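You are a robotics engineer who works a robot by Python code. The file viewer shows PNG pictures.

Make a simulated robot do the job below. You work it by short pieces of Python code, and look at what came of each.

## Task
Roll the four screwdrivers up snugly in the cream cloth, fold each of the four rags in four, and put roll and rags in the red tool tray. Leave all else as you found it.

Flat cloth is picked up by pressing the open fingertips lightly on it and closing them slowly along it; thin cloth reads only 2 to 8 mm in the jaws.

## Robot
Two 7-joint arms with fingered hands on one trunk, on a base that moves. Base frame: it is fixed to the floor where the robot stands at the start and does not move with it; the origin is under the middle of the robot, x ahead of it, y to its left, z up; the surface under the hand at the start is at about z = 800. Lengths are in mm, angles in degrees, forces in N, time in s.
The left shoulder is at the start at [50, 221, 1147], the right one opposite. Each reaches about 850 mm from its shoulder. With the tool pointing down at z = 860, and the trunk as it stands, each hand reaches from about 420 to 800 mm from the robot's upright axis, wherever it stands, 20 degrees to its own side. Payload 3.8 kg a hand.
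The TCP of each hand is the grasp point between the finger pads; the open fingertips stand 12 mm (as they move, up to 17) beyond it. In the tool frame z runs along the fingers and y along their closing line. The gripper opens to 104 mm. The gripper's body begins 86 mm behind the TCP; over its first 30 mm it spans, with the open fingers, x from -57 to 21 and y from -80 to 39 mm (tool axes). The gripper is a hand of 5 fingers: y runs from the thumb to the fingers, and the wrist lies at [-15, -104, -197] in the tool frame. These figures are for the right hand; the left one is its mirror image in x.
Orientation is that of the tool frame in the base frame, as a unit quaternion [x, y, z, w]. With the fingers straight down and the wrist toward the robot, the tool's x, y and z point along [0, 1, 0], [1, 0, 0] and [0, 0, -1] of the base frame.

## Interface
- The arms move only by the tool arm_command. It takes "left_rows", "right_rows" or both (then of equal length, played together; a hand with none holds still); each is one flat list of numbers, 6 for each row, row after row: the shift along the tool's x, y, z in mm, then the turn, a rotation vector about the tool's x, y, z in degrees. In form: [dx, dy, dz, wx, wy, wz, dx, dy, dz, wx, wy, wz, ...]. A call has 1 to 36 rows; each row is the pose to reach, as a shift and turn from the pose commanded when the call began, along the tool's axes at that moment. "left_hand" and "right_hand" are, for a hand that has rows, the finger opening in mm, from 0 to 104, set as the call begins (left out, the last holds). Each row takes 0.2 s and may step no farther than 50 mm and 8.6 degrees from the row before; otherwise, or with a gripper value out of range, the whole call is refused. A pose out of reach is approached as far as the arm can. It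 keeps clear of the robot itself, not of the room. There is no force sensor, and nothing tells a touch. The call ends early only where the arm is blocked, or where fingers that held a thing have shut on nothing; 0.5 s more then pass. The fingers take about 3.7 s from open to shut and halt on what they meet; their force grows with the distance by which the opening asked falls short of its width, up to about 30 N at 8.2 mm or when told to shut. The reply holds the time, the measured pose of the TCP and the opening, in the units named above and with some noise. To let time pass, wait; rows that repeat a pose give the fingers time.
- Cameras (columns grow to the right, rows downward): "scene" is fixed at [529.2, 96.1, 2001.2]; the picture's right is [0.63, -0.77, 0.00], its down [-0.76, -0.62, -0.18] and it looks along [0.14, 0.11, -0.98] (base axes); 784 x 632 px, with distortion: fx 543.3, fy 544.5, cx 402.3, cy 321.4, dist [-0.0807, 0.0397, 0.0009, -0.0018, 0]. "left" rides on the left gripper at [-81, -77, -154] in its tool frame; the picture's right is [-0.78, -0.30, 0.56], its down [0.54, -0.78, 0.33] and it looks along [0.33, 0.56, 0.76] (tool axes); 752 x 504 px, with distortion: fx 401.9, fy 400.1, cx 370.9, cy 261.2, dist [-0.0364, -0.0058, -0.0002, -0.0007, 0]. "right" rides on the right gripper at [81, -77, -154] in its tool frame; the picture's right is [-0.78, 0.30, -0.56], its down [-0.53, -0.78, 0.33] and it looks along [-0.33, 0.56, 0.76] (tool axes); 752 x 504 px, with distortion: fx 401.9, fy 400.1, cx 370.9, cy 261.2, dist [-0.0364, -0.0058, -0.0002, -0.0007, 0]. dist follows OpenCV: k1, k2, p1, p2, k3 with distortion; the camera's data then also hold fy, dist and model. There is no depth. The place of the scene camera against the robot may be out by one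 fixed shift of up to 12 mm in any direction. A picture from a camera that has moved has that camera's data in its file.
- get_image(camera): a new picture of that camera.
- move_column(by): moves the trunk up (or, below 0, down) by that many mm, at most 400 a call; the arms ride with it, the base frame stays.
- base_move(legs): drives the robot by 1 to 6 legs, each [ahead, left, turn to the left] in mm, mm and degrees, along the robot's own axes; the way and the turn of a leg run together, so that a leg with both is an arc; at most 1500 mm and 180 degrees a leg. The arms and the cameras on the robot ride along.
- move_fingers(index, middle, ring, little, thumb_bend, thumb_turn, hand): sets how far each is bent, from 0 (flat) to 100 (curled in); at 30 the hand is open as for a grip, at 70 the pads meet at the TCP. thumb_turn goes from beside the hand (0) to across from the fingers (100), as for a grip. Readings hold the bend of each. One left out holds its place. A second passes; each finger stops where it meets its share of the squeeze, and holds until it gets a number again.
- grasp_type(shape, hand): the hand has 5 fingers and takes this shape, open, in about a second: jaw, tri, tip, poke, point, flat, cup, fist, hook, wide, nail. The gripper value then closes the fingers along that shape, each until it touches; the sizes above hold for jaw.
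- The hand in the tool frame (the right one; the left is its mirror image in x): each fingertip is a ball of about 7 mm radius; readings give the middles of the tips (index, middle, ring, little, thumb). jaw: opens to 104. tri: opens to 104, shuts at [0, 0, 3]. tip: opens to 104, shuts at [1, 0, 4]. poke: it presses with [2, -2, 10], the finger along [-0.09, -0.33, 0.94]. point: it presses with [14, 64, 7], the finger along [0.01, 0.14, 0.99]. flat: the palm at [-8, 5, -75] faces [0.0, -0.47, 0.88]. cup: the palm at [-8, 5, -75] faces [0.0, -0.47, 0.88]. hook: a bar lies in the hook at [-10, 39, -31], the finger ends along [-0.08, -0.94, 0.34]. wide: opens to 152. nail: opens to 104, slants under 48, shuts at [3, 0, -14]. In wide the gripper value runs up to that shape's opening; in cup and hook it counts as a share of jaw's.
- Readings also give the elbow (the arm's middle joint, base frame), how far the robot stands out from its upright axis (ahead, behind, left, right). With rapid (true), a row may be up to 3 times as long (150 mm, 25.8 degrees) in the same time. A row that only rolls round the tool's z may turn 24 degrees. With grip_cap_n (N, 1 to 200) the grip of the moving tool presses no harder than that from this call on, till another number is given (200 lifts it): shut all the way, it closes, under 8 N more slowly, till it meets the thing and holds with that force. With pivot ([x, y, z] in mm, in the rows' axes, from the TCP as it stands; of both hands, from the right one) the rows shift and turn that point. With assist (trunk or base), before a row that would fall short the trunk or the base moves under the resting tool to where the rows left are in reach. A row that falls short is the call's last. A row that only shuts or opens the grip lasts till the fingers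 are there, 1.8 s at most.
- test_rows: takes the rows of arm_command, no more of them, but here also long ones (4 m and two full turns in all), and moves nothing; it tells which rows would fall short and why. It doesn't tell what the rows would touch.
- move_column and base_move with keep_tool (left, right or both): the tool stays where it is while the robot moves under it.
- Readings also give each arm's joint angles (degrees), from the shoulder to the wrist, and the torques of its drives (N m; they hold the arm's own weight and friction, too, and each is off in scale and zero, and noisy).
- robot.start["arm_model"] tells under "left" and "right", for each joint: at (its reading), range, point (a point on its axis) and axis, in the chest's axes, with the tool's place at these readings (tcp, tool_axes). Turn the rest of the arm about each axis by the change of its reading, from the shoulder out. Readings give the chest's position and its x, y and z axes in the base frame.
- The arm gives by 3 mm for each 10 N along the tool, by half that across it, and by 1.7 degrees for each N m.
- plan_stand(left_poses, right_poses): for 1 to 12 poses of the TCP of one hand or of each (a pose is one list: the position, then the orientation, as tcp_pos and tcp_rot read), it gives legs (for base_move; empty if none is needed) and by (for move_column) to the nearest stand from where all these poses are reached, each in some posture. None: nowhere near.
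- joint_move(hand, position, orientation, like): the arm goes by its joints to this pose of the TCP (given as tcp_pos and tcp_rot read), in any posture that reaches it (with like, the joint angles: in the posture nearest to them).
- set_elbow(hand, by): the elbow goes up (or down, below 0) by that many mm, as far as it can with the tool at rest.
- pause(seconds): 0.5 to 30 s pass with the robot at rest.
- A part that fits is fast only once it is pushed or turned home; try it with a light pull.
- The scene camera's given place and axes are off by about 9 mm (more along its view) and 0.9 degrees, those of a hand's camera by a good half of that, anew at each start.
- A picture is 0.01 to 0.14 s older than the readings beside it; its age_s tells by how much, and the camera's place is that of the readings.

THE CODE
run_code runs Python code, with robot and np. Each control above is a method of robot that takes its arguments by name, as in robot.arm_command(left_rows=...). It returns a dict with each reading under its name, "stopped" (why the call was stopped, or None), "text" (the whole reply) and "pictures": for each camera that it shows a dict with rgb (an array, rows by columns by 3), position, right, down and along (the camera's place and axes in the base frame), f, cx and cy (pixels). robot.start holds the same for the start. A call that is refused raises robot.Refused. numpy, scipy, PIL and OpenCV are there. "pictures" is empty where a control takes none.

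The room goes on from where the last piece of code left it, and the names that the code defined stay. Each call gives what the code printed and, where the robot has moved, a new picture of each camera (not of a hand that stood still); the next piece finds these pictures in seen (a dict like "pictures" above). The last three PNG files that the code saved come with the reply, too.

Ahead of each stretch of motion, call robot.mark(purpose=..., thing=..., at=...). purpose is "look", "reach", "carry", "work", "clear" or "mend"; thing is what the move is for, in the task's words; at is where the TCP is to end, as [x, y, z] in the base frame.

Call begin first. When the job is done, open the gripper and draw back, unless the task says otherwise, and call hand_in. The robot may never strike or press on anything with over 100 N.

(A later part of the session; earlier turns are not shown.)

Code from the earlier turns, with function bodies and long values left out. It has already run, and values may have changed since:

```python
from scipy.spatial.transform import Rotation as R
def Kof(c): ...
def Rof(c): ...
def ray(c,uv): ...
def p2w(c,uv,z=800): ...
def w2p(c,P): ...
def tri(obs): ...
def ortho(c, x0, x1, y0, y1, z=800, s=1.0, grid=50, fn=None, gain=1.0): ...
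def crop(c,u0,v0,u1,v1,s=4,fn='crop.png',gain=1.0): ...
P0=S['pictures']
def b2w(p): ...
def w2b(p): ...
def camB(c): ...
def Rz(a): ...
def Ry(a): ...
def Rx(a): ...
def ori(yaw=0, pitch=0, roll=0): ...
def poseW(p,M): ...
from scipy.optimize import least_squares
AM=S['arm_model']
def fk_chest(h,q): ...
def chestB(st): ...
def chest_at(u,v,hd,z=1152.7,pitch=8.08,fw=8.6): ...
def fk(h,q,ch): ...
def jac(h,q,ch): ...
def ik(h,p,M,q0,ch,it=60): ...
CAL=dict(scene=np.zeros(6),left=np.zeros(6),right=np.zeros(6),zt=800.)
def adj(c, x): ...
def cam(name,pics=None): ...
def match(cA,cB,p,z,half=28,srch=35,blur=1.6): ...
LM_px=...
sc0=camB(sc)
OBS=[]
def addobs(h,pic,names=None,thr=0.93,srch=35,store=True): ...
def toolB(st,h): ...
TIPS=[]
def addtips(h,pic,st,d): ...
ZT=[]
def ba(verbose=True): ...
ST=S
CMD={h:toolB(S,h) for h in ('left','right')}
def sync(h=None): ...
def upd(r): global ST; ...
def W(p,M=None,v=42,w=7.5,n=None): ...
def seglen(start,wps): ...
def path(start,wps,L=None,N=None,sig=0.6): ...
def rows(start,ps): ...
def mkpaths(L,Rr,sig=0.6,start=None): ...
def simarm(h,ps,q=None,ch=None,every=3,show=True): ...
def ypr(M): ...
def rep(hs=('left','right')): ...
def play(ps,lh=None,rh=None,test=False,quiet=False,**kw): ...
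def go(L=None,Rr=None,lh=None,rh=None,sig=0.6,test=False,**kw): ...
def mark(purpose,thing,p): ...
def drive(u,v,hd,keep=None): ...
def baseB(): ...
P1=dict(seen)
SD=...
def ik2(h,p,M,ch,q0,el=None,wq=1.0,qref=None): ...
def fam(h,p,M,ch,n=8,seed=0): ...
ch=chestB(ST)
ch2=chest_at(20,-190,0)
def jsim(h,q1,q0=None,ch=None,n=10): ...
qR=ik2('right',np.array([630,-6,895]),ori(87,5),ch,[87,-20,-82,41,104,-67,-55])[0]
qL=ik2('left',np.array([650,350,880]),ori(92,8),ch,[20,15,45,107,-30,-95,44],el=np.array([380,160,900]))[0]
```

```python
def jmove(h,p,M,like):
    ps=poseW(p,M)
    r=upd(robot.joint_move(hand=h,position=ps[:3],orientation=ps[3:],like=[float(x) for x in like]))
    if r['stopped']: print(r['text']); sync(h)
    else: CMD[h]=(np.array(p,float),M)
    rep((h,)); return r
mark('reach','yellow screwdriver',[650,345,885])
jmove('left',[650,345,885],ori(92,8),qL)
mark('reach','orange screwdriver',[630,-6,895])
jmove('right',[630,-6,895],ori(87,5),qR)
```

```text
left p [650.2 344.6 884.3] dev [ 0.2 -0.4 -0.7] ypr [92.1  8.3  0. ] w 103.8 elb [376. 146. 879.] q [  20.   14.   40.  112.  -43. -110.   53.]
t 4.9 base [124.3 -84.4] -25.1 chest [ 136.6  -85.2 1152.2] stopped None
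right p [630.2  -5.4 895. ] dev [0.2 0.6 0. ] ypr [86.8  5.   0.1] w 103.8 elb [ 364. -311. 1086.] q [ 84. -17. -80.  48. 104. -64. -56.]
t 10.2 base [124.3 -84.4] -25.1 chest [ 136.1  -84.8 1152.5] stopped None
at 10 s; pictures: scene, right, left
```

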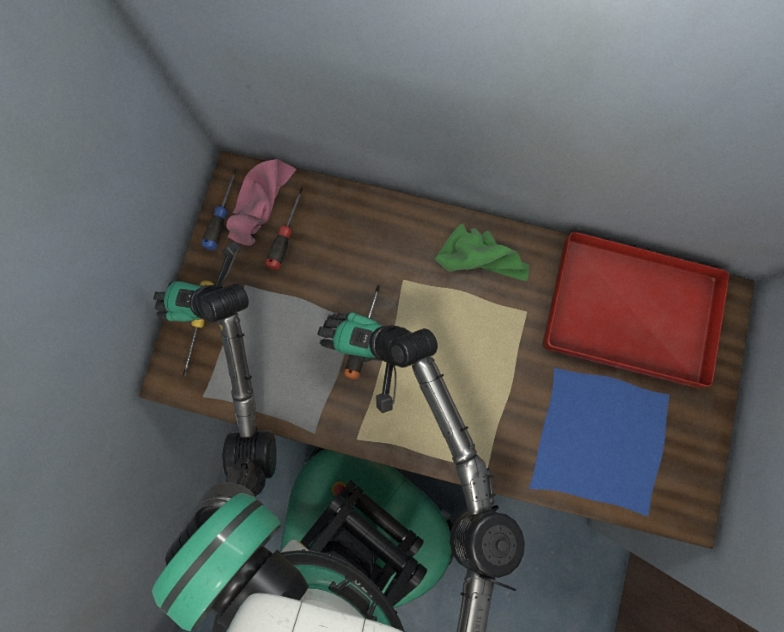

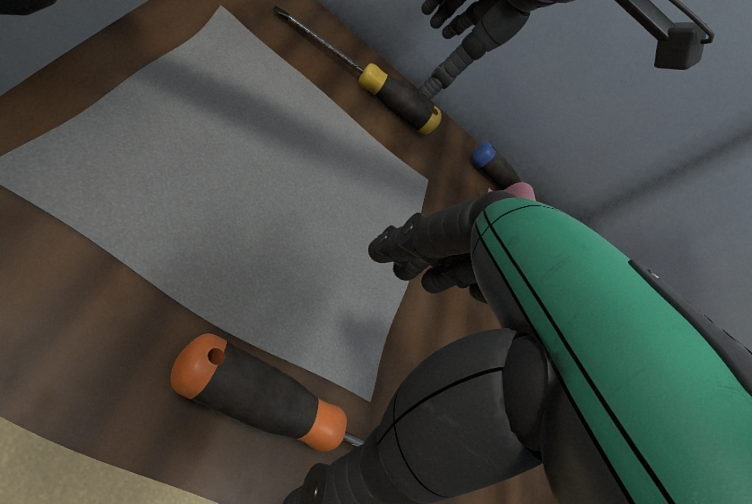

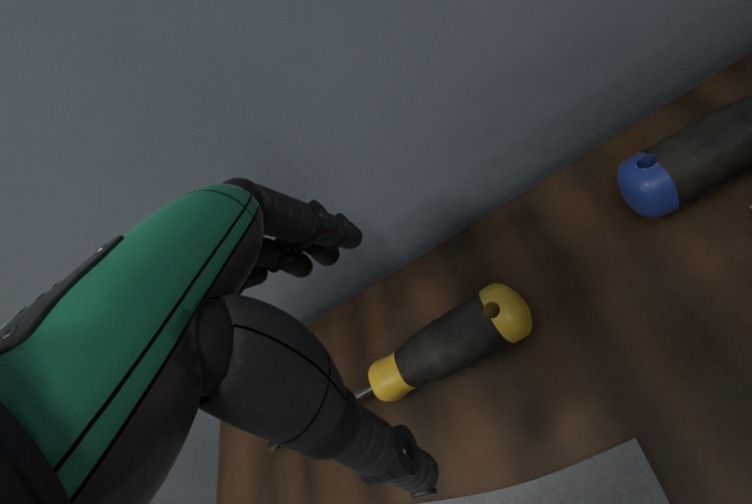

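```python
P2=dict(seen)
dr=addobs('right',seen['right'],srch=15,thr=0.9);dl=addobs('left',seen['left'],srch=15,thr=0.9)
dl['gFL']=(np.array([245,286.]),np.array([635,438.5]))
ba()
c=adj(sc0,CAL['scene']); zt=CAL['zt']; cr,cl=cam('right'),cam('left')
print('or hole',tri([(cam('right',P0),(26.3,232.3)),(cam('left',P0),(553.5,25)),(cam('left',P1),(649.5,143.5)),(cr,(216,356))]))
print('ye hole',tri([(cl,(491,309.5)),(cr,(437,110)),(c,(205.7,286))]))
print('or',p2w(cr,[(198,366),(325,426)],zt+17), 'ye',p2w(cl,[(505,313),(391,377)],zt+17),'bl',p2w(cl,[(648,185)],zt+17))
print('wall',p2w(cl,[(312,323),(500,205),(750,55)],zt))
for k,v in SD.items(): print(k,p2w(c,v[:2],zt+17))
ortho(cl,450,900,250,480,z=zt+17,s=2,grid=25,fn='o2.png',gain=2)
ortho(cr,450,800,-100,120,z=zt+17,s=2,grid=25,fn='o3.png',gain=2)
```

```text
right gFR 0.742 [ -1.7 -12.4] [371.9 400.5]
right gNR 0.734 [ -3.4 -14.2] [-21.3 175.2]
right gFL 0.985 [ -3.4 -14.7] [425.3 178.9]
left gFL 0.837 [6.9 9.4] [616.  420.9]
cost 15.272120967343499 101
scene [-5.83, 1.04, 8.29, -0.14, 0.15, 0.82]
left [-0.39, -0.64, 3.64, -0.5, 0.08, 0.3]
right [2.91, -4.98, 6.58, 0.5, 0.59, 0.38]
zt 798.66
sd [7.4 7.1 5.7 0.3 0.3 0.2 1.4 1.3 1.9 0.3 0.3 0.3 1.4 1.4 2.6 0.3 0.3 0.2 2.8]
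[[ 1.3 -0.2  1.4  0.   0.   0.1]
 [-0.2  1.1  0.9 -0.2  0.   0. ]
 [ 1.4 -0.7  0.5  0.1  0.2  0.1]
 [ 0.1  1.5  0.1 -0.1 -0.  -0. ]
 [ 1.5 -0.9 -0.4  0.1  0.2  0. ]
 [-1.   0.8  0.3 -0.  -0.   0. ]]
or hole (array([587.4,  -4.4, 830.3]), [array([8.6, 0.7]), array([2.8, 1.1]), array([2.5, 1.1]), array([11.3, -8.1])])
ye hole (array([694. , 356.5, 830.6]), [array([ 0.9, -0.2]), array([ 0.1, -0.3]), array([0. , 0.2])])
or [[580.1 -14.4 815.7]
 [662.8 -18.3 815.7]] ye [[696.7 358.7 815.7]
 [616.2 355.6 815.7]] bl [[792.9 385.2 815.7]]
wall [[544.  441.3 798.7]
 [723.4 441.8 798.7]
 [885.4 436.9 798.7]]
or [[587.   -5.7 815.7]
 [664.3  -9.9 815.7]]
ye [[695.  359.4 815.7]
 [616.3 356.4 815.7]]
bl [[794.9 384.3 815.7]
 [872.1 381.6 815.7]]
re [[782.5 229.  815.7]
 [861.6 221.9 815.7]]
at 10 s; pictures: o2.png, o3.png
```

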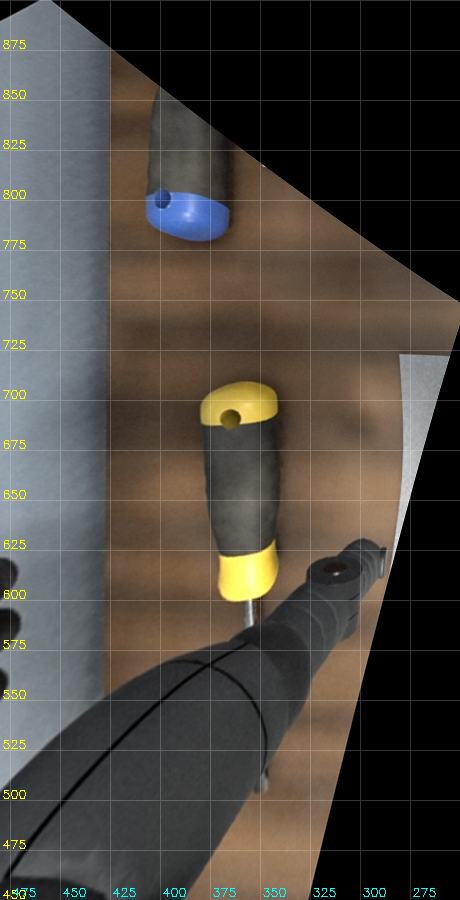

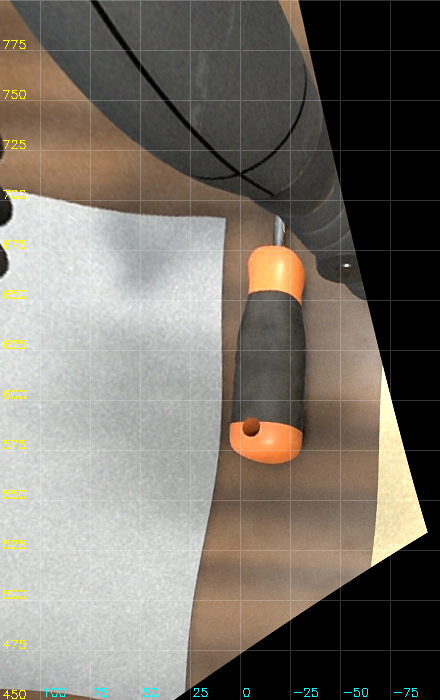

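```python
dr['gFR']=(np.array([354,318.]),np.array([371,402.5])); dr['gNL']=(np.array([204,396.]),np.array([220.5,6]))
FREE={'orh':[(0,(26.3,232.3)),(1,(553.5,25)),(3,(649.5,143.5)),(4,(216,356))],'yeh':[(5,(491,309.5)),(4,(437,110)),(-1,(205.7,286))],
      'ort':[(-1,(378,286)),(0,(95,62)),(1,(419,19)),(3,(457,95))],
      'yet':[(-1,(184,376)),(4,(274,9)),(5,(268,449))],
      'tr1':[(-1,(570,233)),(0,(412.5,48)),(2,(377,86))],'tr2':[(-1,(727,271)),(0,(544,124)),(2,(537,162))]}
def ba(verbose=True):
    n=len(OBS)
    def res(x):
        cal=dict(scene=x[:6],left=x[6:12],right=x[12:18]); zt=x[18]
        r=[x[:3]/np.array([9,9,12]),x[3:6]/0.6,x[6:9]/3.5,x[9:12]/0.4,x[12:15]/3.5,x[15:18]/0.4,[(zt-800)/8]]
        r.append([(zt-z)/1.5 for z in ZT])
        cA=adj(sc0,cal['scene']); cs={-1:cA}
        for k,(h,raw,d) in enumerate(OBS):
            e=x[19+6*k:25+6*k]; r+= [e[:3]/2.5,e[3:]/0.3]
            cB=cs[k]=adj(adj(raw,cal[h]),e)
            for nm,(a,b) in d.items(): r.append((p2w(cA,a,zt)-p2w(cB,b,zt))[:2]/1.3)
        for ob in FREE.values():
            P,_=tri([(cs[k],uv) for k,uv in ob])
            for k,uv in ob: r.append(np.cross(P-cs[k]['position'],ray(cs[k],uv)[0])/1.2)
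        for h,raw,P,uv in TIPS: r.append((w2p(adj(raw,cal[h]),P)-uv)/2.0)
        return np.concatenate(r)
    x0=np.zeros(19+6*n);x0[18]=800
    s=least_squares(res,x0,loss='soft_l1',f_scale=2.0); x=s.x
    sd=np.sqrt(np.diag(np.linalg.inv(s.jac.T@s.jac)))
    CAL.update(scene=x[:6],left=x[6:12],right=x[12:18],zt=x[18])
    if verbose:
        print('cost',s.cost,len(s.fun)); 
        for k in CAL: print(k,np.round(CAL[k],2).tolist())
        print('sd',sd[:19])
        print(x[19:].reshape(-1,6))
ba()
c=adj(sc0,CAL['scene']); zt=CAL['zt']; cr,cl=cam('right'),cam('left')
print('or',p2w(cr,[(198,366),(325,426)],zt+17), 'ye',p2w(cl,[(505,313),(391,377)],zt+17),'bl',p2w(cl,[(648,185)],zt+17))
for k,v in SD.items(): print(k,p2w(c,v[:2],zt+17))
for n in LM_px: print(n,p2w(c,LM_px[n],CAL['zt']))
```

```text
cost 26.922908697498887 165
scene [0.11, 3.05, 8.73, -0.08, -0.04, 0.73]
left [-1.18, 0.22, 3.48, -0.24, 0.31, 0.24]
right [3.67, -5.04, 9.8, 0.48, 0.48, 0.12]
zt 799.81
sd [6.6 6.9 6.1 0.3 0.3 0.2 1.4 1.2 2.  0.3 0.3 0.3 1.2 1.3 2.3 0.3 0.3 0.2 2.6]
[[ 1.5  0.2 -0.6  0.2  0.3  0.1]
 [ 0.3  0.1  0.9 -0.3  0.1 -0. ]
 [ 4.  -1.9  0.5  0.  -0.   0. ]
 [ 0.3  0.9 -0.2 -0.1 -0.  -0. ]
 [ 1.8 -2.3  3.1  0.1  0.3 -0.1]
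 [-0.4  2.3  1.4  0.   0.1  0.1]]
or [[581.4 -13.8 816.8]
 [663.  -17.2 816.8]] ye [[697.2 358.2 816.8]
 [617.2 355.1 816.8]] bl [[793.2 384.5 816.8]]
or [[586.7  -8.2 816.8]
 [663.9 -12.2 816.8]]
ye [[694.1 357.1 816.8]
 [615.3 354.  816.8]]
bl [[793.9 382.3 816.8]
 [871.  379.7 816.8]]
re [[781.6 226.9 816.8]
 [860.8 219.9 816.8]]
cFL [812.8 -66.5 799.8]
cFR [ 810.1 -351.3  799.8]
cNL [450.5 -52.4 799.8]
cNR [ 444.6 -337.3  799.8]
gFR [704.9  20.2 799.8]
gNR [443.2  40.6 799.8]
gNL [459.7 298.8 799.8]
gFL [718.9 279.6 799.8]
bFL [ 699.  -437.   799.8]
bFR [ 701.6 -700.4  799.8]
bNL [ 437.9 -437.7  799.8]
bNR [ 440.5 -696.4  799.8]
at 10 s; pictures: none, as the robot has not moved
```

```python
mark('reach','orange and yellow screwdrivers',[636,-14,825])
go(L=[W([646,354,850],ori(92,6),v=14),W([646,356,825],ori(92,5),v=12)],Rr=[W([635,-13,852],ori(87.5,5),v=14),W([636,-14,825],ori(87.5,5),v=12)],lh=64,rh=64)
print(ST['left_fingertips'],ST['right_fingertips'])
print(ST['left_joint torques'],ST['right_joint torques'])
```

```text
left p [645.6 356.3 825.1] dev [-0.4  0.3  0.1] ypr [91.9  5.2  0.2] w 65.5 elb [357. 129. 870.] q [  18.    9.   45.  108.  -41. -101.   56.]
right p [635.7 -13.4 824.9] dev [-0.3  0.6 -0.1] ypr [87.4  5.   0. ] w 65.5 elb [ 358. -290. 1062.] q [ 79. -21. -84.  37. 107. -62. -66.]
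t 12.0 base [124.3 -84.4] -25.1 chest [ 136.2  -85.  1152.3] stopped None
[[-5.8, 39.0, 3.7], [11.2, 39.2, 4.2], [26.9, 39.7, 0.4], [42.6, 40.8, -11.4], [-0.1, -39.9, 3.5]] [[5.9, 38.6, 3.6], [-11.2, 39.2, 3.5], [-27.2, 39.8, 1.2], [-43.2, 41.0, -11.5], [-0.3, -40.2, 3.5]]
[6.78, 10.75, -0.29, 4.77, -0.54, 0.57, -0.13] [13.27, -4.63, 4.54, 2.03, 0.58, 0.35, 0.03]
at 12 s; pictures: scene, right, left
```

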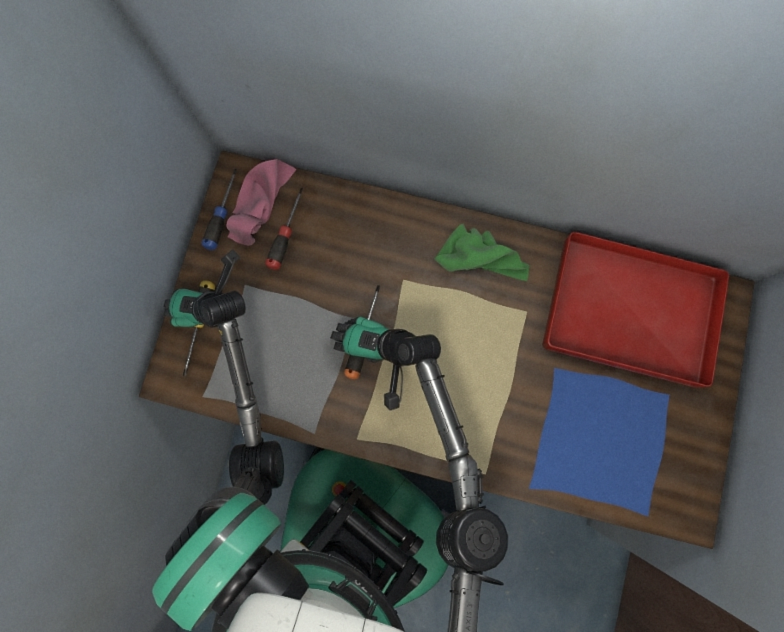

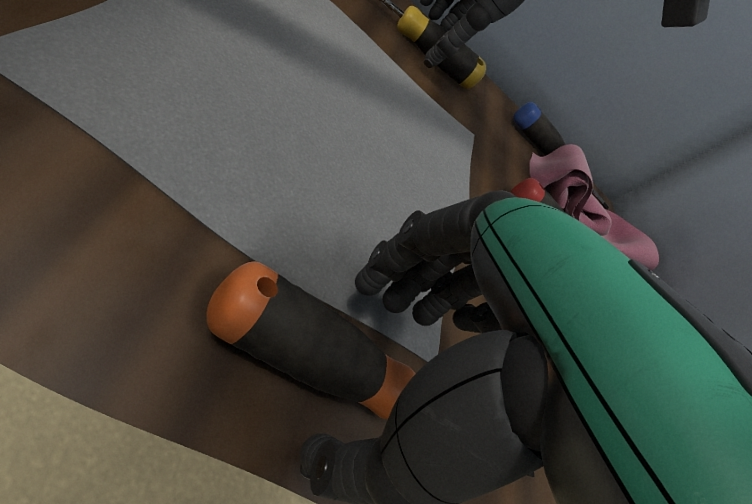

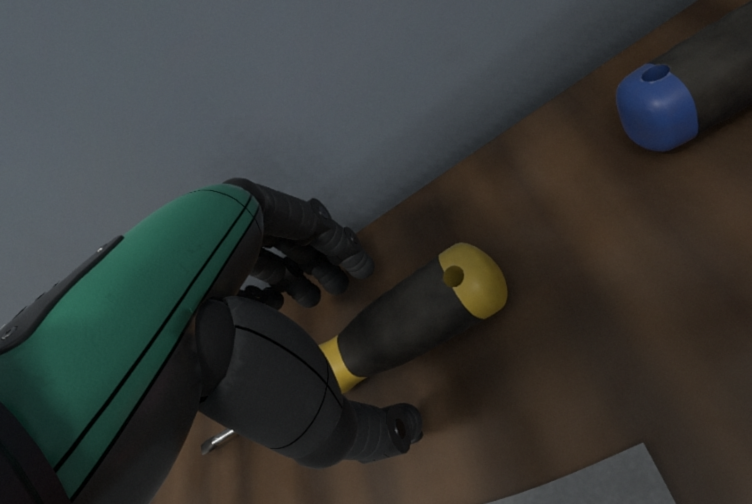

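```python
P3=dict(seen)
cr3,cl3=cam('right'),cam('left')
print('or',tri([(cr,(216,356)),(cr3,(267,287))]))
print('ye',tri([(cl,(491,309.5)),(cl3,(454,276))]),'bl',tri([(cl,(646,160)),(cl3,(655,73))]))
print('gFL',tri([(cl,(635,438.5)),(cl3,(645,443))]),tri([(cr,(427.5,180)),(cr3,(474,134))]))
print('gFR',tri([(cr,(371,402.5)),(cr3,(433,366))]))
for z in (815,820): print('or',p2w(cr3,[(242,302),(385,383)],z),'ye',p2w(cl3,[(473,281),(340,365)],z),'bl',p2w(cl3,[(657,107)],z))
```

```text
or (array([584.9,  -9.9, 831. ]), [array([-0.4, -0.2]), array([0.5, 0.3])])
ye (array([694.9, 353.1, 837. ]), [array([-0.1,  0.2]), array([ 0.1, -0.2])]) bl (array([796.8, 389.8, 829.9]), [array([-0.6, -0.1]), array([0.8, 0.1])])
gFL (array([722.1, 281.8, 800.4]), [array([ 0.1, -0.1]), array([-0.2,  0.1])]) (array([713.8, 266.5, 804.4]), [array([-0.3, -0.3]), array([0.4, 0.3])])
gFR (array([704.5,  16.9, 795.5]), [array([-0.7, -1.2]), array([0.9, 1.4])])
or [[581.3 -12.5 815. ]
 [658.6 -15.9 815. ]] ye [[696.2 359.7 815. ]
 [618.1 355.2 815. ]] bl [[794.3 387.1 815. ]]
or [[580.4 -15.  820. ]
 [655.2 -18.4 820. ]] ye [[697.2 356.8 820. ]
 [621.7 352.5 820. ]] bl [[792.1 383.3 820. ]]
at 12 s; pictures: none, as the robot has not moved
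```

```python
def hold(h,n): return W(CMD[h][0],CMD[h][1],n=n)
go(L=[W([646,357,817.5],ori(92,3),n=2),W([646,357,817.5],n=6)],Rr=[W([636,-14,817],ori(87.5,4),n=2),W([636,-14,817],n=6)],lh=20,rh=20,sig=0.2,grip_cap_n=20)
print(ST['left_fingertips'],ST['right_fingertips'])
print(ST['left_joint torques'],ST['right_joint torques'])
```

```text
left p [646.3 357.3 817. ] dev [ 0.3  0.3 -0.5] ypr [91.8  3.1  0.2] w 23.5 elb [359. 128. 870.] q [  18.    9.   46.  106.  -39. -101.   55.]
right p [636.3 -13.3 817.8] dev [0.3 0.7 0.8] ypr [87.3  4.3 -0. ] w 21.0 elb [ 358. -283. 1061.] q [ 78. -22. -84.  35. 107. -62. -67.]
t 14.1 base [124.3 -84.4] -25.1 chest [ 136.1  -84.9 1152.3] stopped None
[[-5.8, 19.2, 4.4], [10.3, 16.9, 2.8], [26.8, 15.8, -0.2], [42.9, 15.0, -11.6], [-1.9, -22.2, 3.2]] [[5.8, 19.6, 5.5], [-10.9, 17.8, 3.4], [-28.1, 15.6, 0.2], [-42.6, 13.2, -12.0], [0.5, -20.4, 2.6]]
[6.83, 10.88, -0.38, 5.15, -0.59, 0.49, -0.16] [12.64, -3.47, 3.42, 2.03, 0.21, 0.13, 0.08]
at 14 s; pictures: scene, right, left
```

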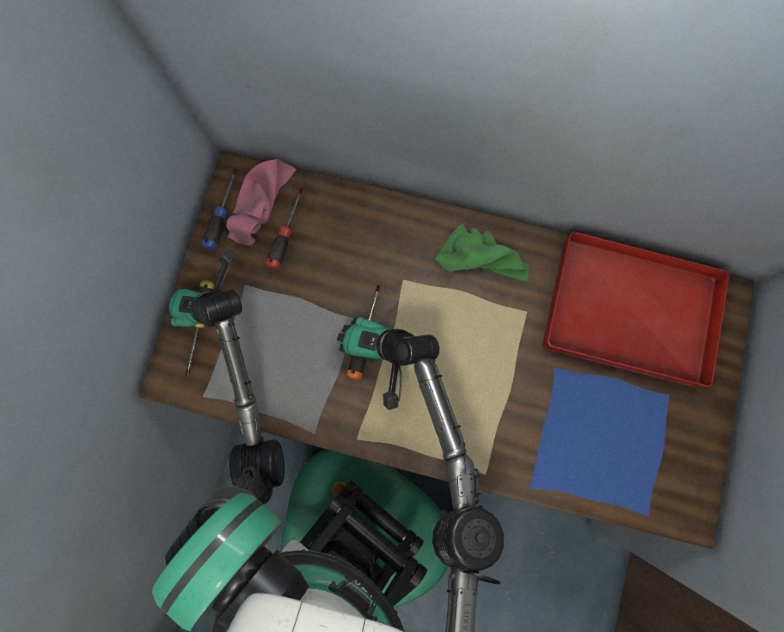

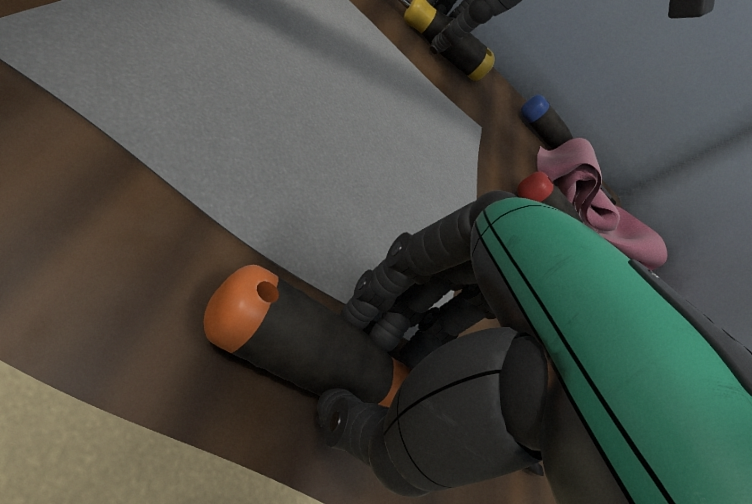

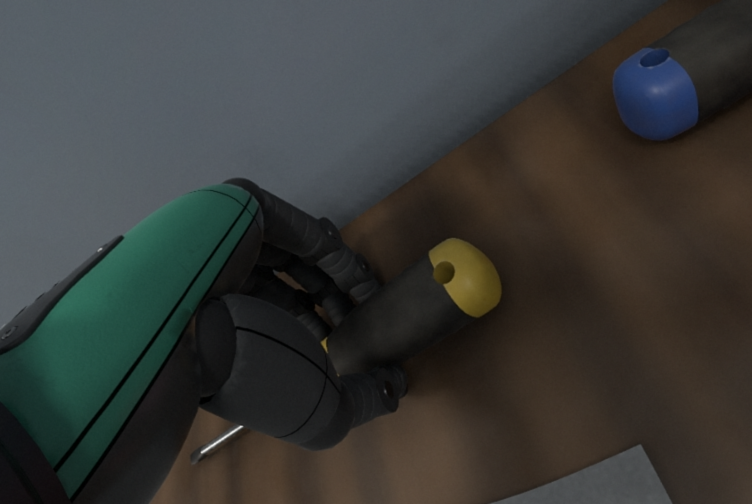

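```python
mark('carry','orange screwdriver',[572,-154,820])
p,M=CMD['right']
wp=[W(p,M,n=1),W(p+[-2,-5,40],ori(85,4),v=25),W([572,-154,850],ori(-3,4)),W([572,-154,819.5],ori(-3,4),v=14)]
simarm('right',mkpaths(None,wp)['right'])
go(Rr=wp,rh=5,grip_cap_n=18)
print(ST['right_fingertips'],ST['right_joint torques'])
```

```text
right 0 [635.9 -14.2 818.5] q [ 78. -22. -85.  35. 107. -62. -67.] err 0.1 0.0 elb [ 358. -284. 1062.] wr [ 645. -133. 1008.]
right 3 [629.7 -28.3 855.9] q [ 83. -11. -87.  56. 103. -55. -47.] err 0.0 0.0 elb [ 359. -343. 1074.] wr [ 622. -147. 1045.]
right 6 [614.4 -61.6 854.8] q [ 89.   3. -97.  80.  86. -41.  -6.] err 0.1 0.0 elb [ 345. -410. 1097.] wr [ 563. -169. 1044.]
right 9 [599.  -95.2 853.1] q [  94.    9. -103.   95.   59.  -42.   40.] err 0.0 0.0 elb [ 334. -442. 1119.] wr [ 512. -176. 1043.]
right 12 [ 583.6 -128.7  851.3] q [  92.   12. -102.  104.   42.  -58.   69.] err 0.0 0.0 elb [ 324. -457. 1110.] wr [ 472. -171. 1041.]
right 15 [ 572.2 -153.6  839.5] q [  90.   13. -102.  107.   36.  -71.   85.] err 0.0 0.0 elb [ 321. -457. 1097.] wr [ 454. -163. 1029.]
right 17 [ 572.  -154.   819.5] q [  88.   12. -104.  105.   34.  -70.   86.] err 0.1 0.0 elb [ 321. -454. 1087.] wr [ 453. -163. 1009.]
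right p [ 572.4 -153.3  820.2] dev [0.4 0.7 0.7] ypr [-2.7  3.8 -0.1] w 19.5 elb [ 321. -454. 1086.] q [  87.   12. -103.  105.   34.  -70.   85.]
t 18.1 base [124.3 -84.4] -25.1 chest [ 136.   -84.8 1152.5] stopped None
[[7.4, 18.3, 5.9], [-11.3, 16.7, 4.0], [-27.3, 13.7, 0.0], [-42.6, 13.2, -12.0], [0.5, -20.4, 2.6]] [12.16, -1.17, 6.77, 0.71, -0.69, -0.07, 0.09]
at 18 s; pictures: scene, right
```

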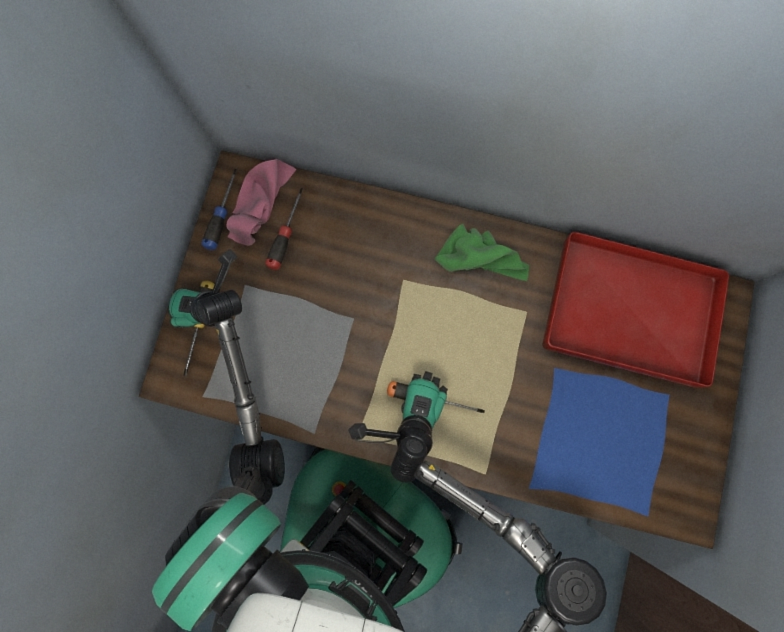

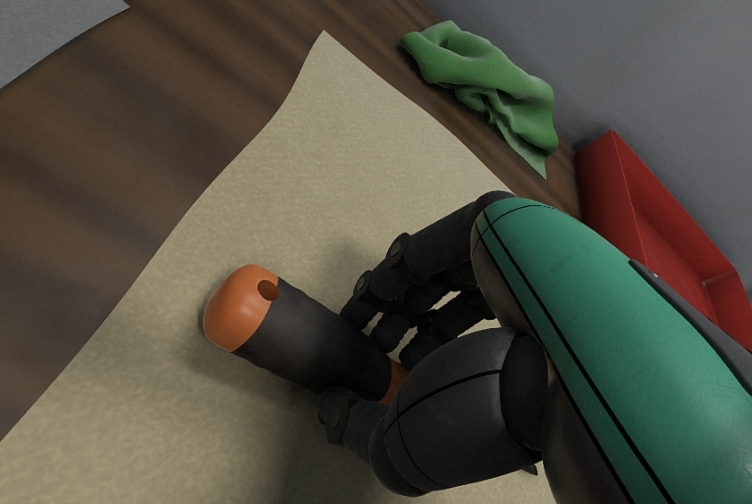

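```python
def top(x0=400,x1=1030,y0=-880,y1=470,z=None,s=1.1,fn='o.png',grid=50,gain=1.3,n=1):
    c=cam('scene',{'scene':SC(n)}) 
    return ortho(c,x0,x1,y0,y1,z=z or CAL['zt'],s=s,grid=grid,fn=fn,gain=gain)
def SC(n=1,name='scene'):
    ims=[robot.get_image(camera=name)['pictures'][name] for _ in range(n)]
    d=dict(ims[-1]); d['rgb']=np.mean([i['rgb'] for i in ims],0).round().astype(np.uint8); return d
top(420,850,-400,0,z=812,s=2,grid=25)
pL,ML=CMD['left']
wl=[W(pL,ML,n=2),W(pL+[0,-10,50],ori(90,5),v=25),W([630,150,885],ori(55,5)),W([603,-240,860],ori(-3.5,3))]
simarm('left',mkpaths(wl,None)['left'])
```

```text
left 0 [646.  357.  817.5] q [  18.    9.   46.  106.  -39. -101.   56.] err 0.0 0.0 elb [359. 128. 870.] wr [ 635.  242. 1009.]
left 3 [645.9 349.4 849.6] q [  19.   10.   44.  110.  -41. -105.   52.] err 0.0 0.0 elb [365. 131. 873.] wr [ 632.  230. 1039.]
left 6 [638.7 257.4 875.5] q [  14.    4.   33.  125.  -40. -108.   45.] err 0.0 0.0 elb [333. 108. 862.] wr [ 591.  145. 1063.]
left 9 [629.2 138.2 883.5] q [   9.   -1.   16.  135.  -40. -108.   40.] err 0.0 0.0 elb [299.  85. 856.] wr [ 545.   50. 1071.]
left 12 [620.9  18.8 876.6] q [   8.   -4.   -2.  135.  -42. -107.   39.] err 0.0 0.0 elb [284.  66. 856.] wr [ 516.  -38. 1065.]
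left 15 [ 612.6 -100.7  868.9] q [  12.   -7.  -16.  127.  -41. -103.   38.] err 0.2 0.0 elb [289.  39. 861.] wr [ 497. -122. 1059.]
left 18 [ 604.6 -217.4  861.4] q [ 18. -11. -25. 115. -36. -98.  35.] err 0.1 0.0 elb [305.   3. 873.] wr [ 489. -202. 1053.]
left 19 [ 603. -240.  860.] q [ 20. -12. -26. 111. -35. -96.  35.] err 0.0 0.0 elb [309.  -6. 876.] wr [ 490. -218. 1052.]
at 18 s; pictures: o.png
```

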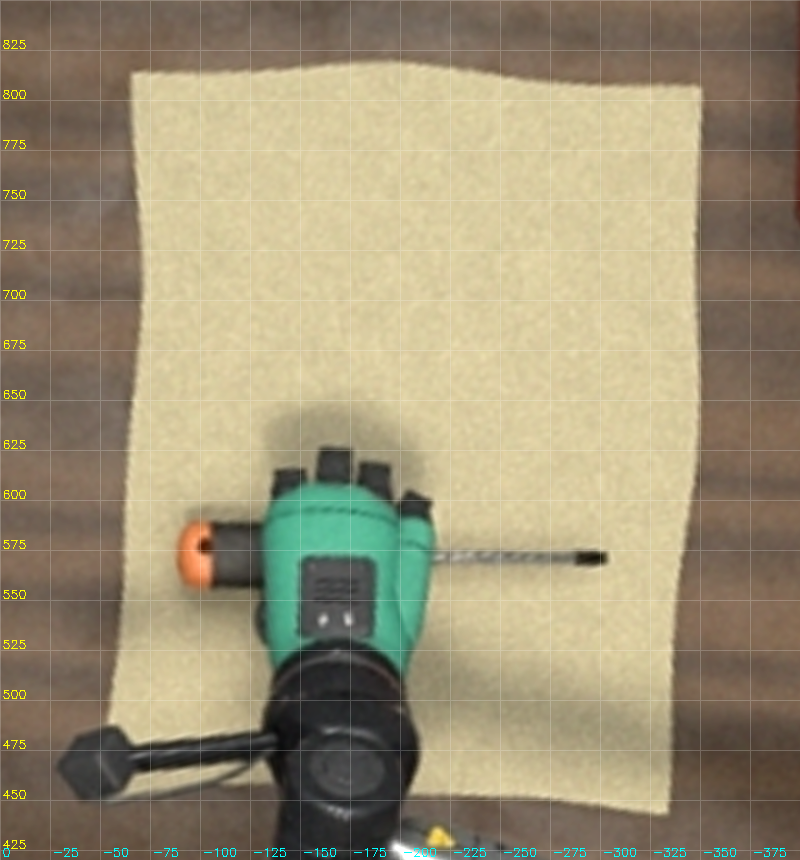

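```python
mark('carry','yellow screwdriver',[596,-253,850])
pR,MR=CMD['right']
wl=[W(pL,ML,n=2),W(pL+[0,-10,45],ori(90,5),n=2.5),W([640,150,885],ori(55,5),n=5),W([597,-253,852],ori(-3.5,0),n=10)]
wr=[W(pR+[0,0,-1],MR,n=3.5),W(pR+[0,0,45],MR,n=2.5),W([540,-400,895],ori(-5,3),n=7),W([520,-510,900],ori(-8,3),n=4),W([520,-510,900],n=2.5)]
ps=mkpaths(wl,wr); play(ps,test=True)
play(ps,lh=5,rh=46,grip_cap_n=18)
top(420,850,-400,0,z=812,s=2,grid=25)
```

```text
21 rows: every row is in reach
left fingertips at the last pose, as now bent (base frame): [[668.0, 27.0, 848.0], [661.0, 42.0, 848.0], [654.0, 57.0, 852.0], [646.0, 71.0, 864.0], [627.0, 17.0, 849.0]]
right fingertips at the last pose, as now bent (base frame): [[704.0, -228.0, 896.0], [707.0, -245.0, 897.0], [709.0, -262.0, 901.0], [712.0, -277.0, 913.0], [667.0, -245.0, 896.0]]
left p [ 596.8 -253.1  852. ] dev [-0.2 -0.1  0. ] ypr [-3.4 -0.1  0.1] w 20.5 elb [372.  25. 883.] q [  29.   -1.  -34.  108.  -20. -104.   48.]
right p [ 520.2 -509.8  900. ] dev [0.2 0.2 0. ] ypr [-7.7  3.   0.2] w 45.8 elb [  90. -595. 1144.] q [  99.   68. -100.  113.   62.  -47.   39.]
t 24.0 base [124.3 -84.4] -25.1 chest [ 136.2  -85.2 1152.2] stopped None
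at 24 s; pictures: scene, right, left, o.png
```

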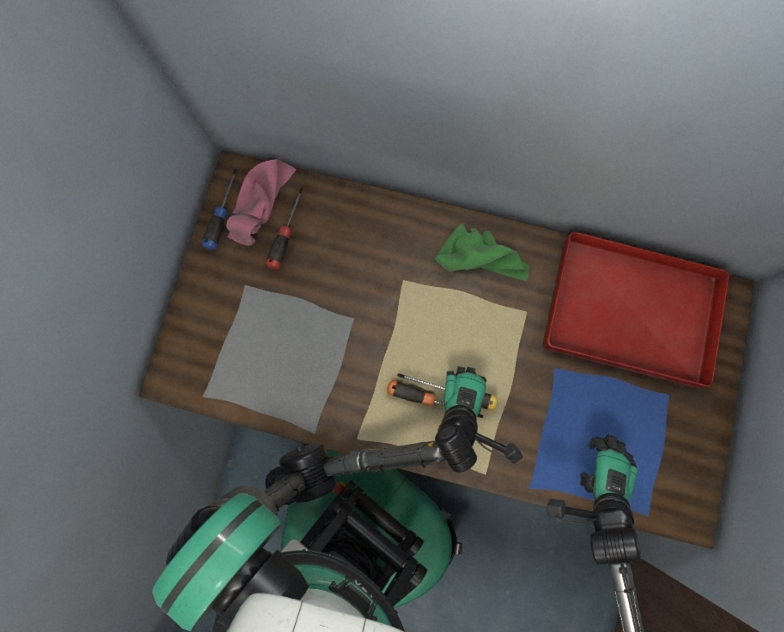

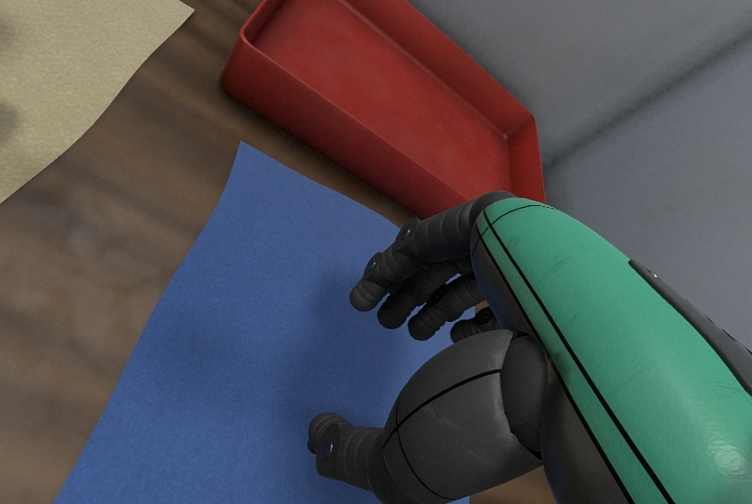

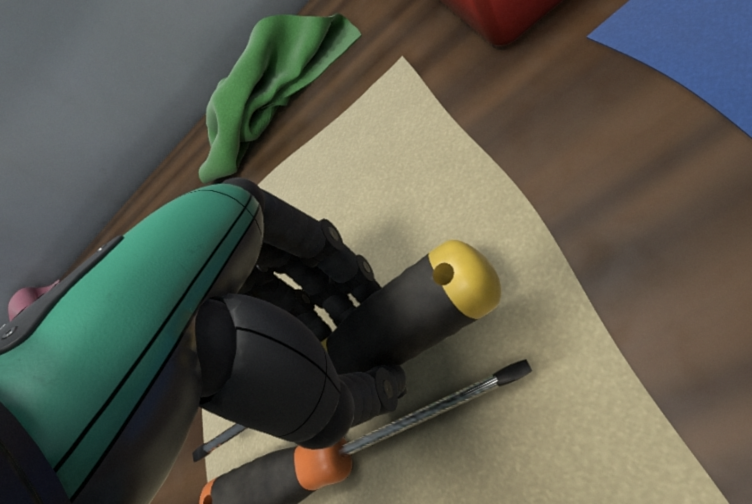

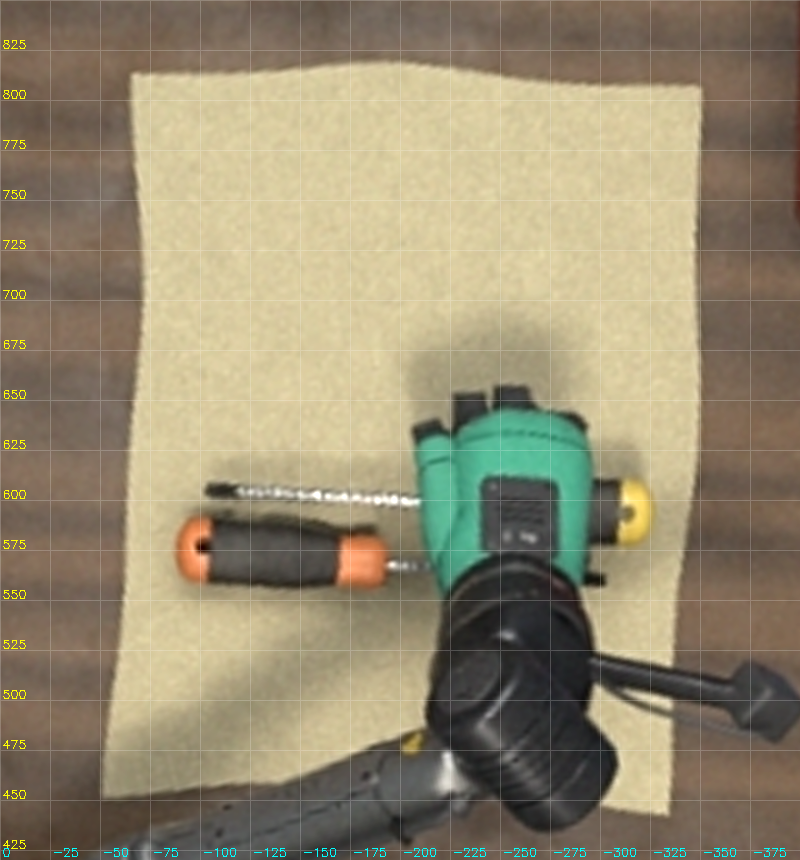

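```python
top(740,1030,180,460,z=815,s=3.5,grid=25,n=4,fn='o4.png',gain=1.6)
go(L=[W([595,-248,821],ori(-4,0),v=13)],quiet=True)
mark('reach','blue screwdriver',[800,370,875])
p,M=CMD['left']
wl=[W(p,M,n=3),W(p+[0,0,50],M,n=2.5),W([690,100,890],ori(50,8)),W([798,368,880],ori(88,16))]
ps=mkpaths(wl,None); simarm('left',ps['left']); play(ps,test=True)
play(ps,lh=40)
top(420,850,-400,0,z=812,s=2,grid=25)
```

```text
left 0 [ 595. -248.  821.] q [ 25.   1. -35. 108. -20. -99.  50.] err 0.0 0.0 elb [361.  40. 875.] wr [ 492. -226. 1018.]
left 3 [ 595.  -248.   832.3] q [  26.    1.  -35.  108.  -20. -101.   49.] err 0.1 0.0 elb [364.  37. 877.] wr [ 492. -226. 1030.]
left 6 [ 606.1 -207.2  873. ] q [  28.    2.  -31.  115.  -21. -109.   48.] err 0.0 0.0 elb [374.  42. 880.] wr [ 498. -198. 1069.]
left 9 [639.1 -86.4 879.8] q [  21.    8.  -19.  124.  -28. -113.   49.] err 0.0 0.0 elb [362.  86. 870.] wr [ 526. -117. 1070.]
left 12 [672.2  34.9 886.4] q [  17.   11.   -3.  126.  -31. -113.   50.] err 0.0 0.0 elb [356. 116. 868.] wr [ 567.  -36. 1071.]
left 15 [711.8 154.  888. ] q [  18.   16.   11.  117.  -32. -110.   54.] err 0.0 0.0 elb [375. 143. 878.] wr [ 628.   47. 1065.]
left 18 [758.8 270.7 883.6] q [  25.   23.   20.   98.  -35. -105.   60.] err 0.0 0.0 elb [415. 165. 903.] wr [ 706.  133. 1052.]
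left 21 [798. 368. 880.] q [ 37.  31.  22.  73. -38. -98.  69.] err 0.0 0.0 elb [464. 182. 947.] wr [ 778.  214. 1041.]
22 rows: every row is in reach
left fingertips at the last pose, as now bent (base frame): [[563.0, 693.0, 880.0], [548.0, 684.0, 881.0], [534.0, 676.0, 884.0], [522.0, 664.0, 895.0], [573.0, 655.0, 871.0]]
left p [796.9 368.6 880. ] dev [-1.1  0.6  0. ] ypr [87.9 16.   0.4] w 39.5 elb [468. 158. 943.] q [ 40.  26.  28.  73. -46. -95.  65.]
t 31.1 base [124.3 -84.4] -25.1 chest [ 136.   -85.3 1152.4] stopped None
at 31 s; pictures: scene, left, o4.png, o.png
```

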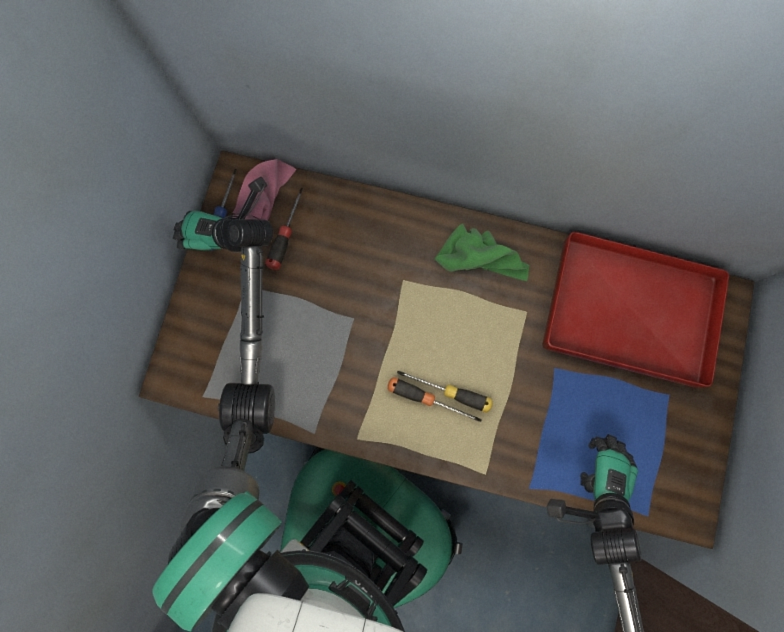

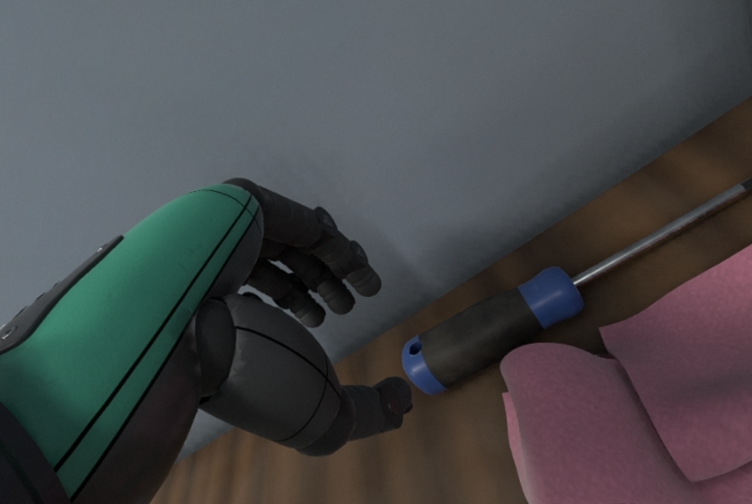

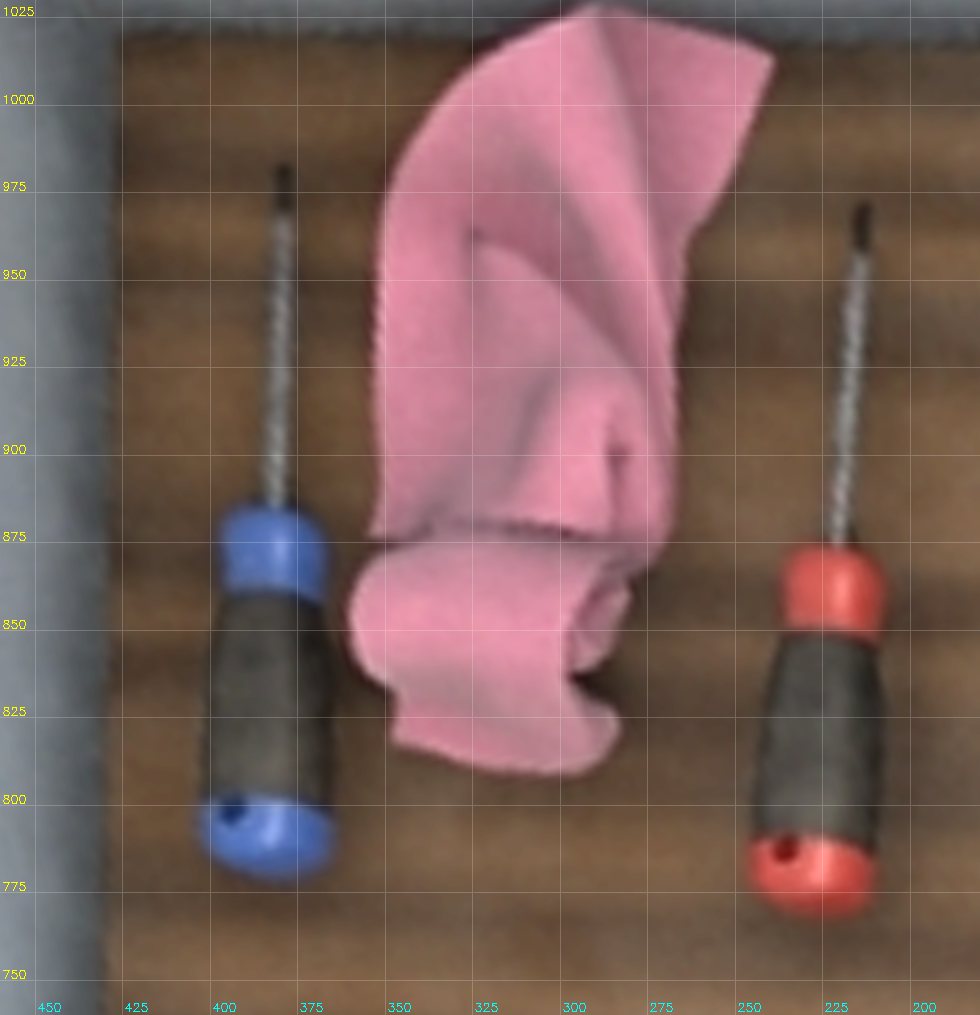

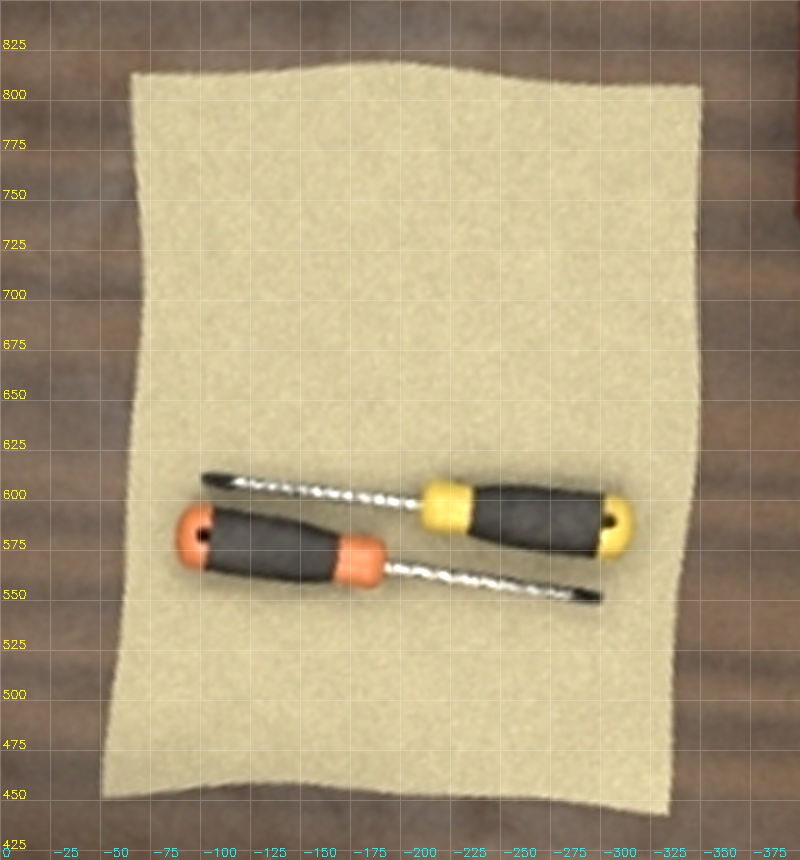

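```python
P4=dict(seen); cl4=cam('left')
print('bl hole',tri([(cl,(646,160)),(cl3,(655,73)),(cl4,(414.5,348))]))
print('bl',p2w(cl4,[(425,364),(552,296)],816),'wall',p2w(cl4,[(200,448),(400,322),(600,192),(750,97)],800))
print('pink',p2w(cl4,[(503,393),(520,470)],803))
ortho(cl4,720,1000,270,470,z=815,s=3,grid=25,fn='o2.png',gain=1.8)
```

```text
bl hole (array([794.7, 385.6, 834.4]), [array([-0.4,  1.6]), array([1.8, 0.1]), array([-0.8, -1.6])])
bl [[790.  384.7 816. ]
 [870.7 380.7 816. ]] wall [[ 543.4  439.8  800. ]
 [ 774.3  437.8  800. ]
 [ 929.   437.6  800. ]
 [1020.1  434.5  800. ]]
pink [[822.1 353.3 803. ]
 [814.2 316.2 803. ]]
at 31 s; pictures: o2.png
```

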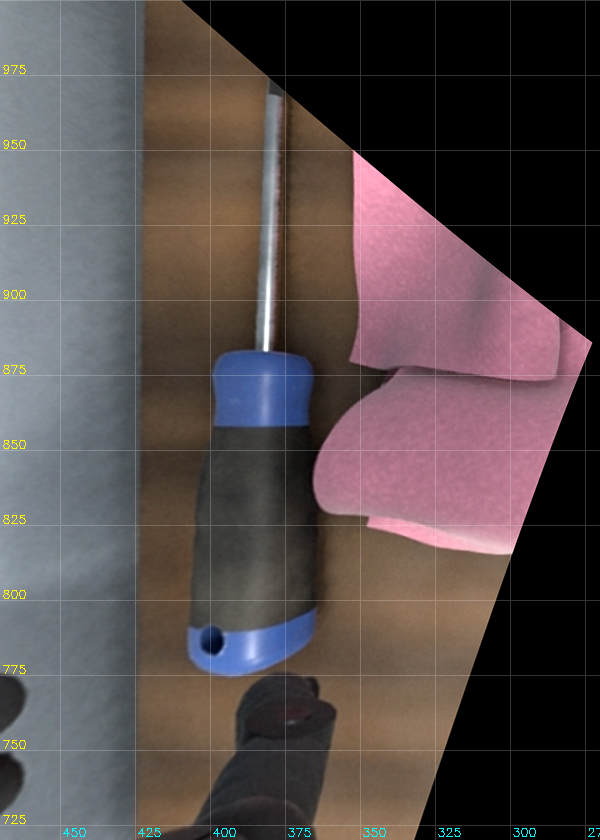

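```python
mark('reach','blue screwdriver',[805,383,819])
go(L=[W([802,382,852],ori(88,14),v=14),W([805,383,819],ori(88,14),v=12)],lh=48)
print(ST['left_fingertips'],ST['left_joint torques'])
go(L=[hold('left',1)],lh=5,sig=0,grip_cap_n=25)
print(ST['left_fingertips'],ST['left_joint torques'])
```

```text
left p [805.2 382.3 821.4] dev [ 0.2 -0.7  2.4] ypr [88.1 14.3 -0.2] w 46.2 elb [467. 160. 942.] q [ 39.  26.  30.  63. -45. -87.  71.]
t 32.8 base [124.3 -84.4] -25.1 chest [ 135.4  -85.6 1152.6] stopped None
[[-5.7, 31.1, 4.5], [10.8, 31.0, 3.9], [28.1, 31.3, 0.4], [43.0, 33.1, -12.3], [0.2, -29.9, 2.8]] [9.29, 10.13, 0.68, 4.43, -0.36, 0.14, -0.23]
left p [805.  382.8 818.3] dev [-0.  -0.2 -0.7] ypr [88.  14.1  0.2] w 24.2 elb [467. 160. 942.] q [ 39.  26.  30.  63. -45. -87.  71.]
t 34.1 base [124.3 -84.4] -25.1 chest [ 136.2  -85.1 1152.5] stopped None
[[-5.2, 22.8, 4.5], [10.5, 18.8, 3.5], [28.6, 15.0, -0.4], [43.6, 16.9, -12.1], [0.9, -19.2, 1.6]] [11.98, 13.28, -0.12, 5.42, -0.79, 0.29, -0.15]
at 34 s; pictures: scene, left
```

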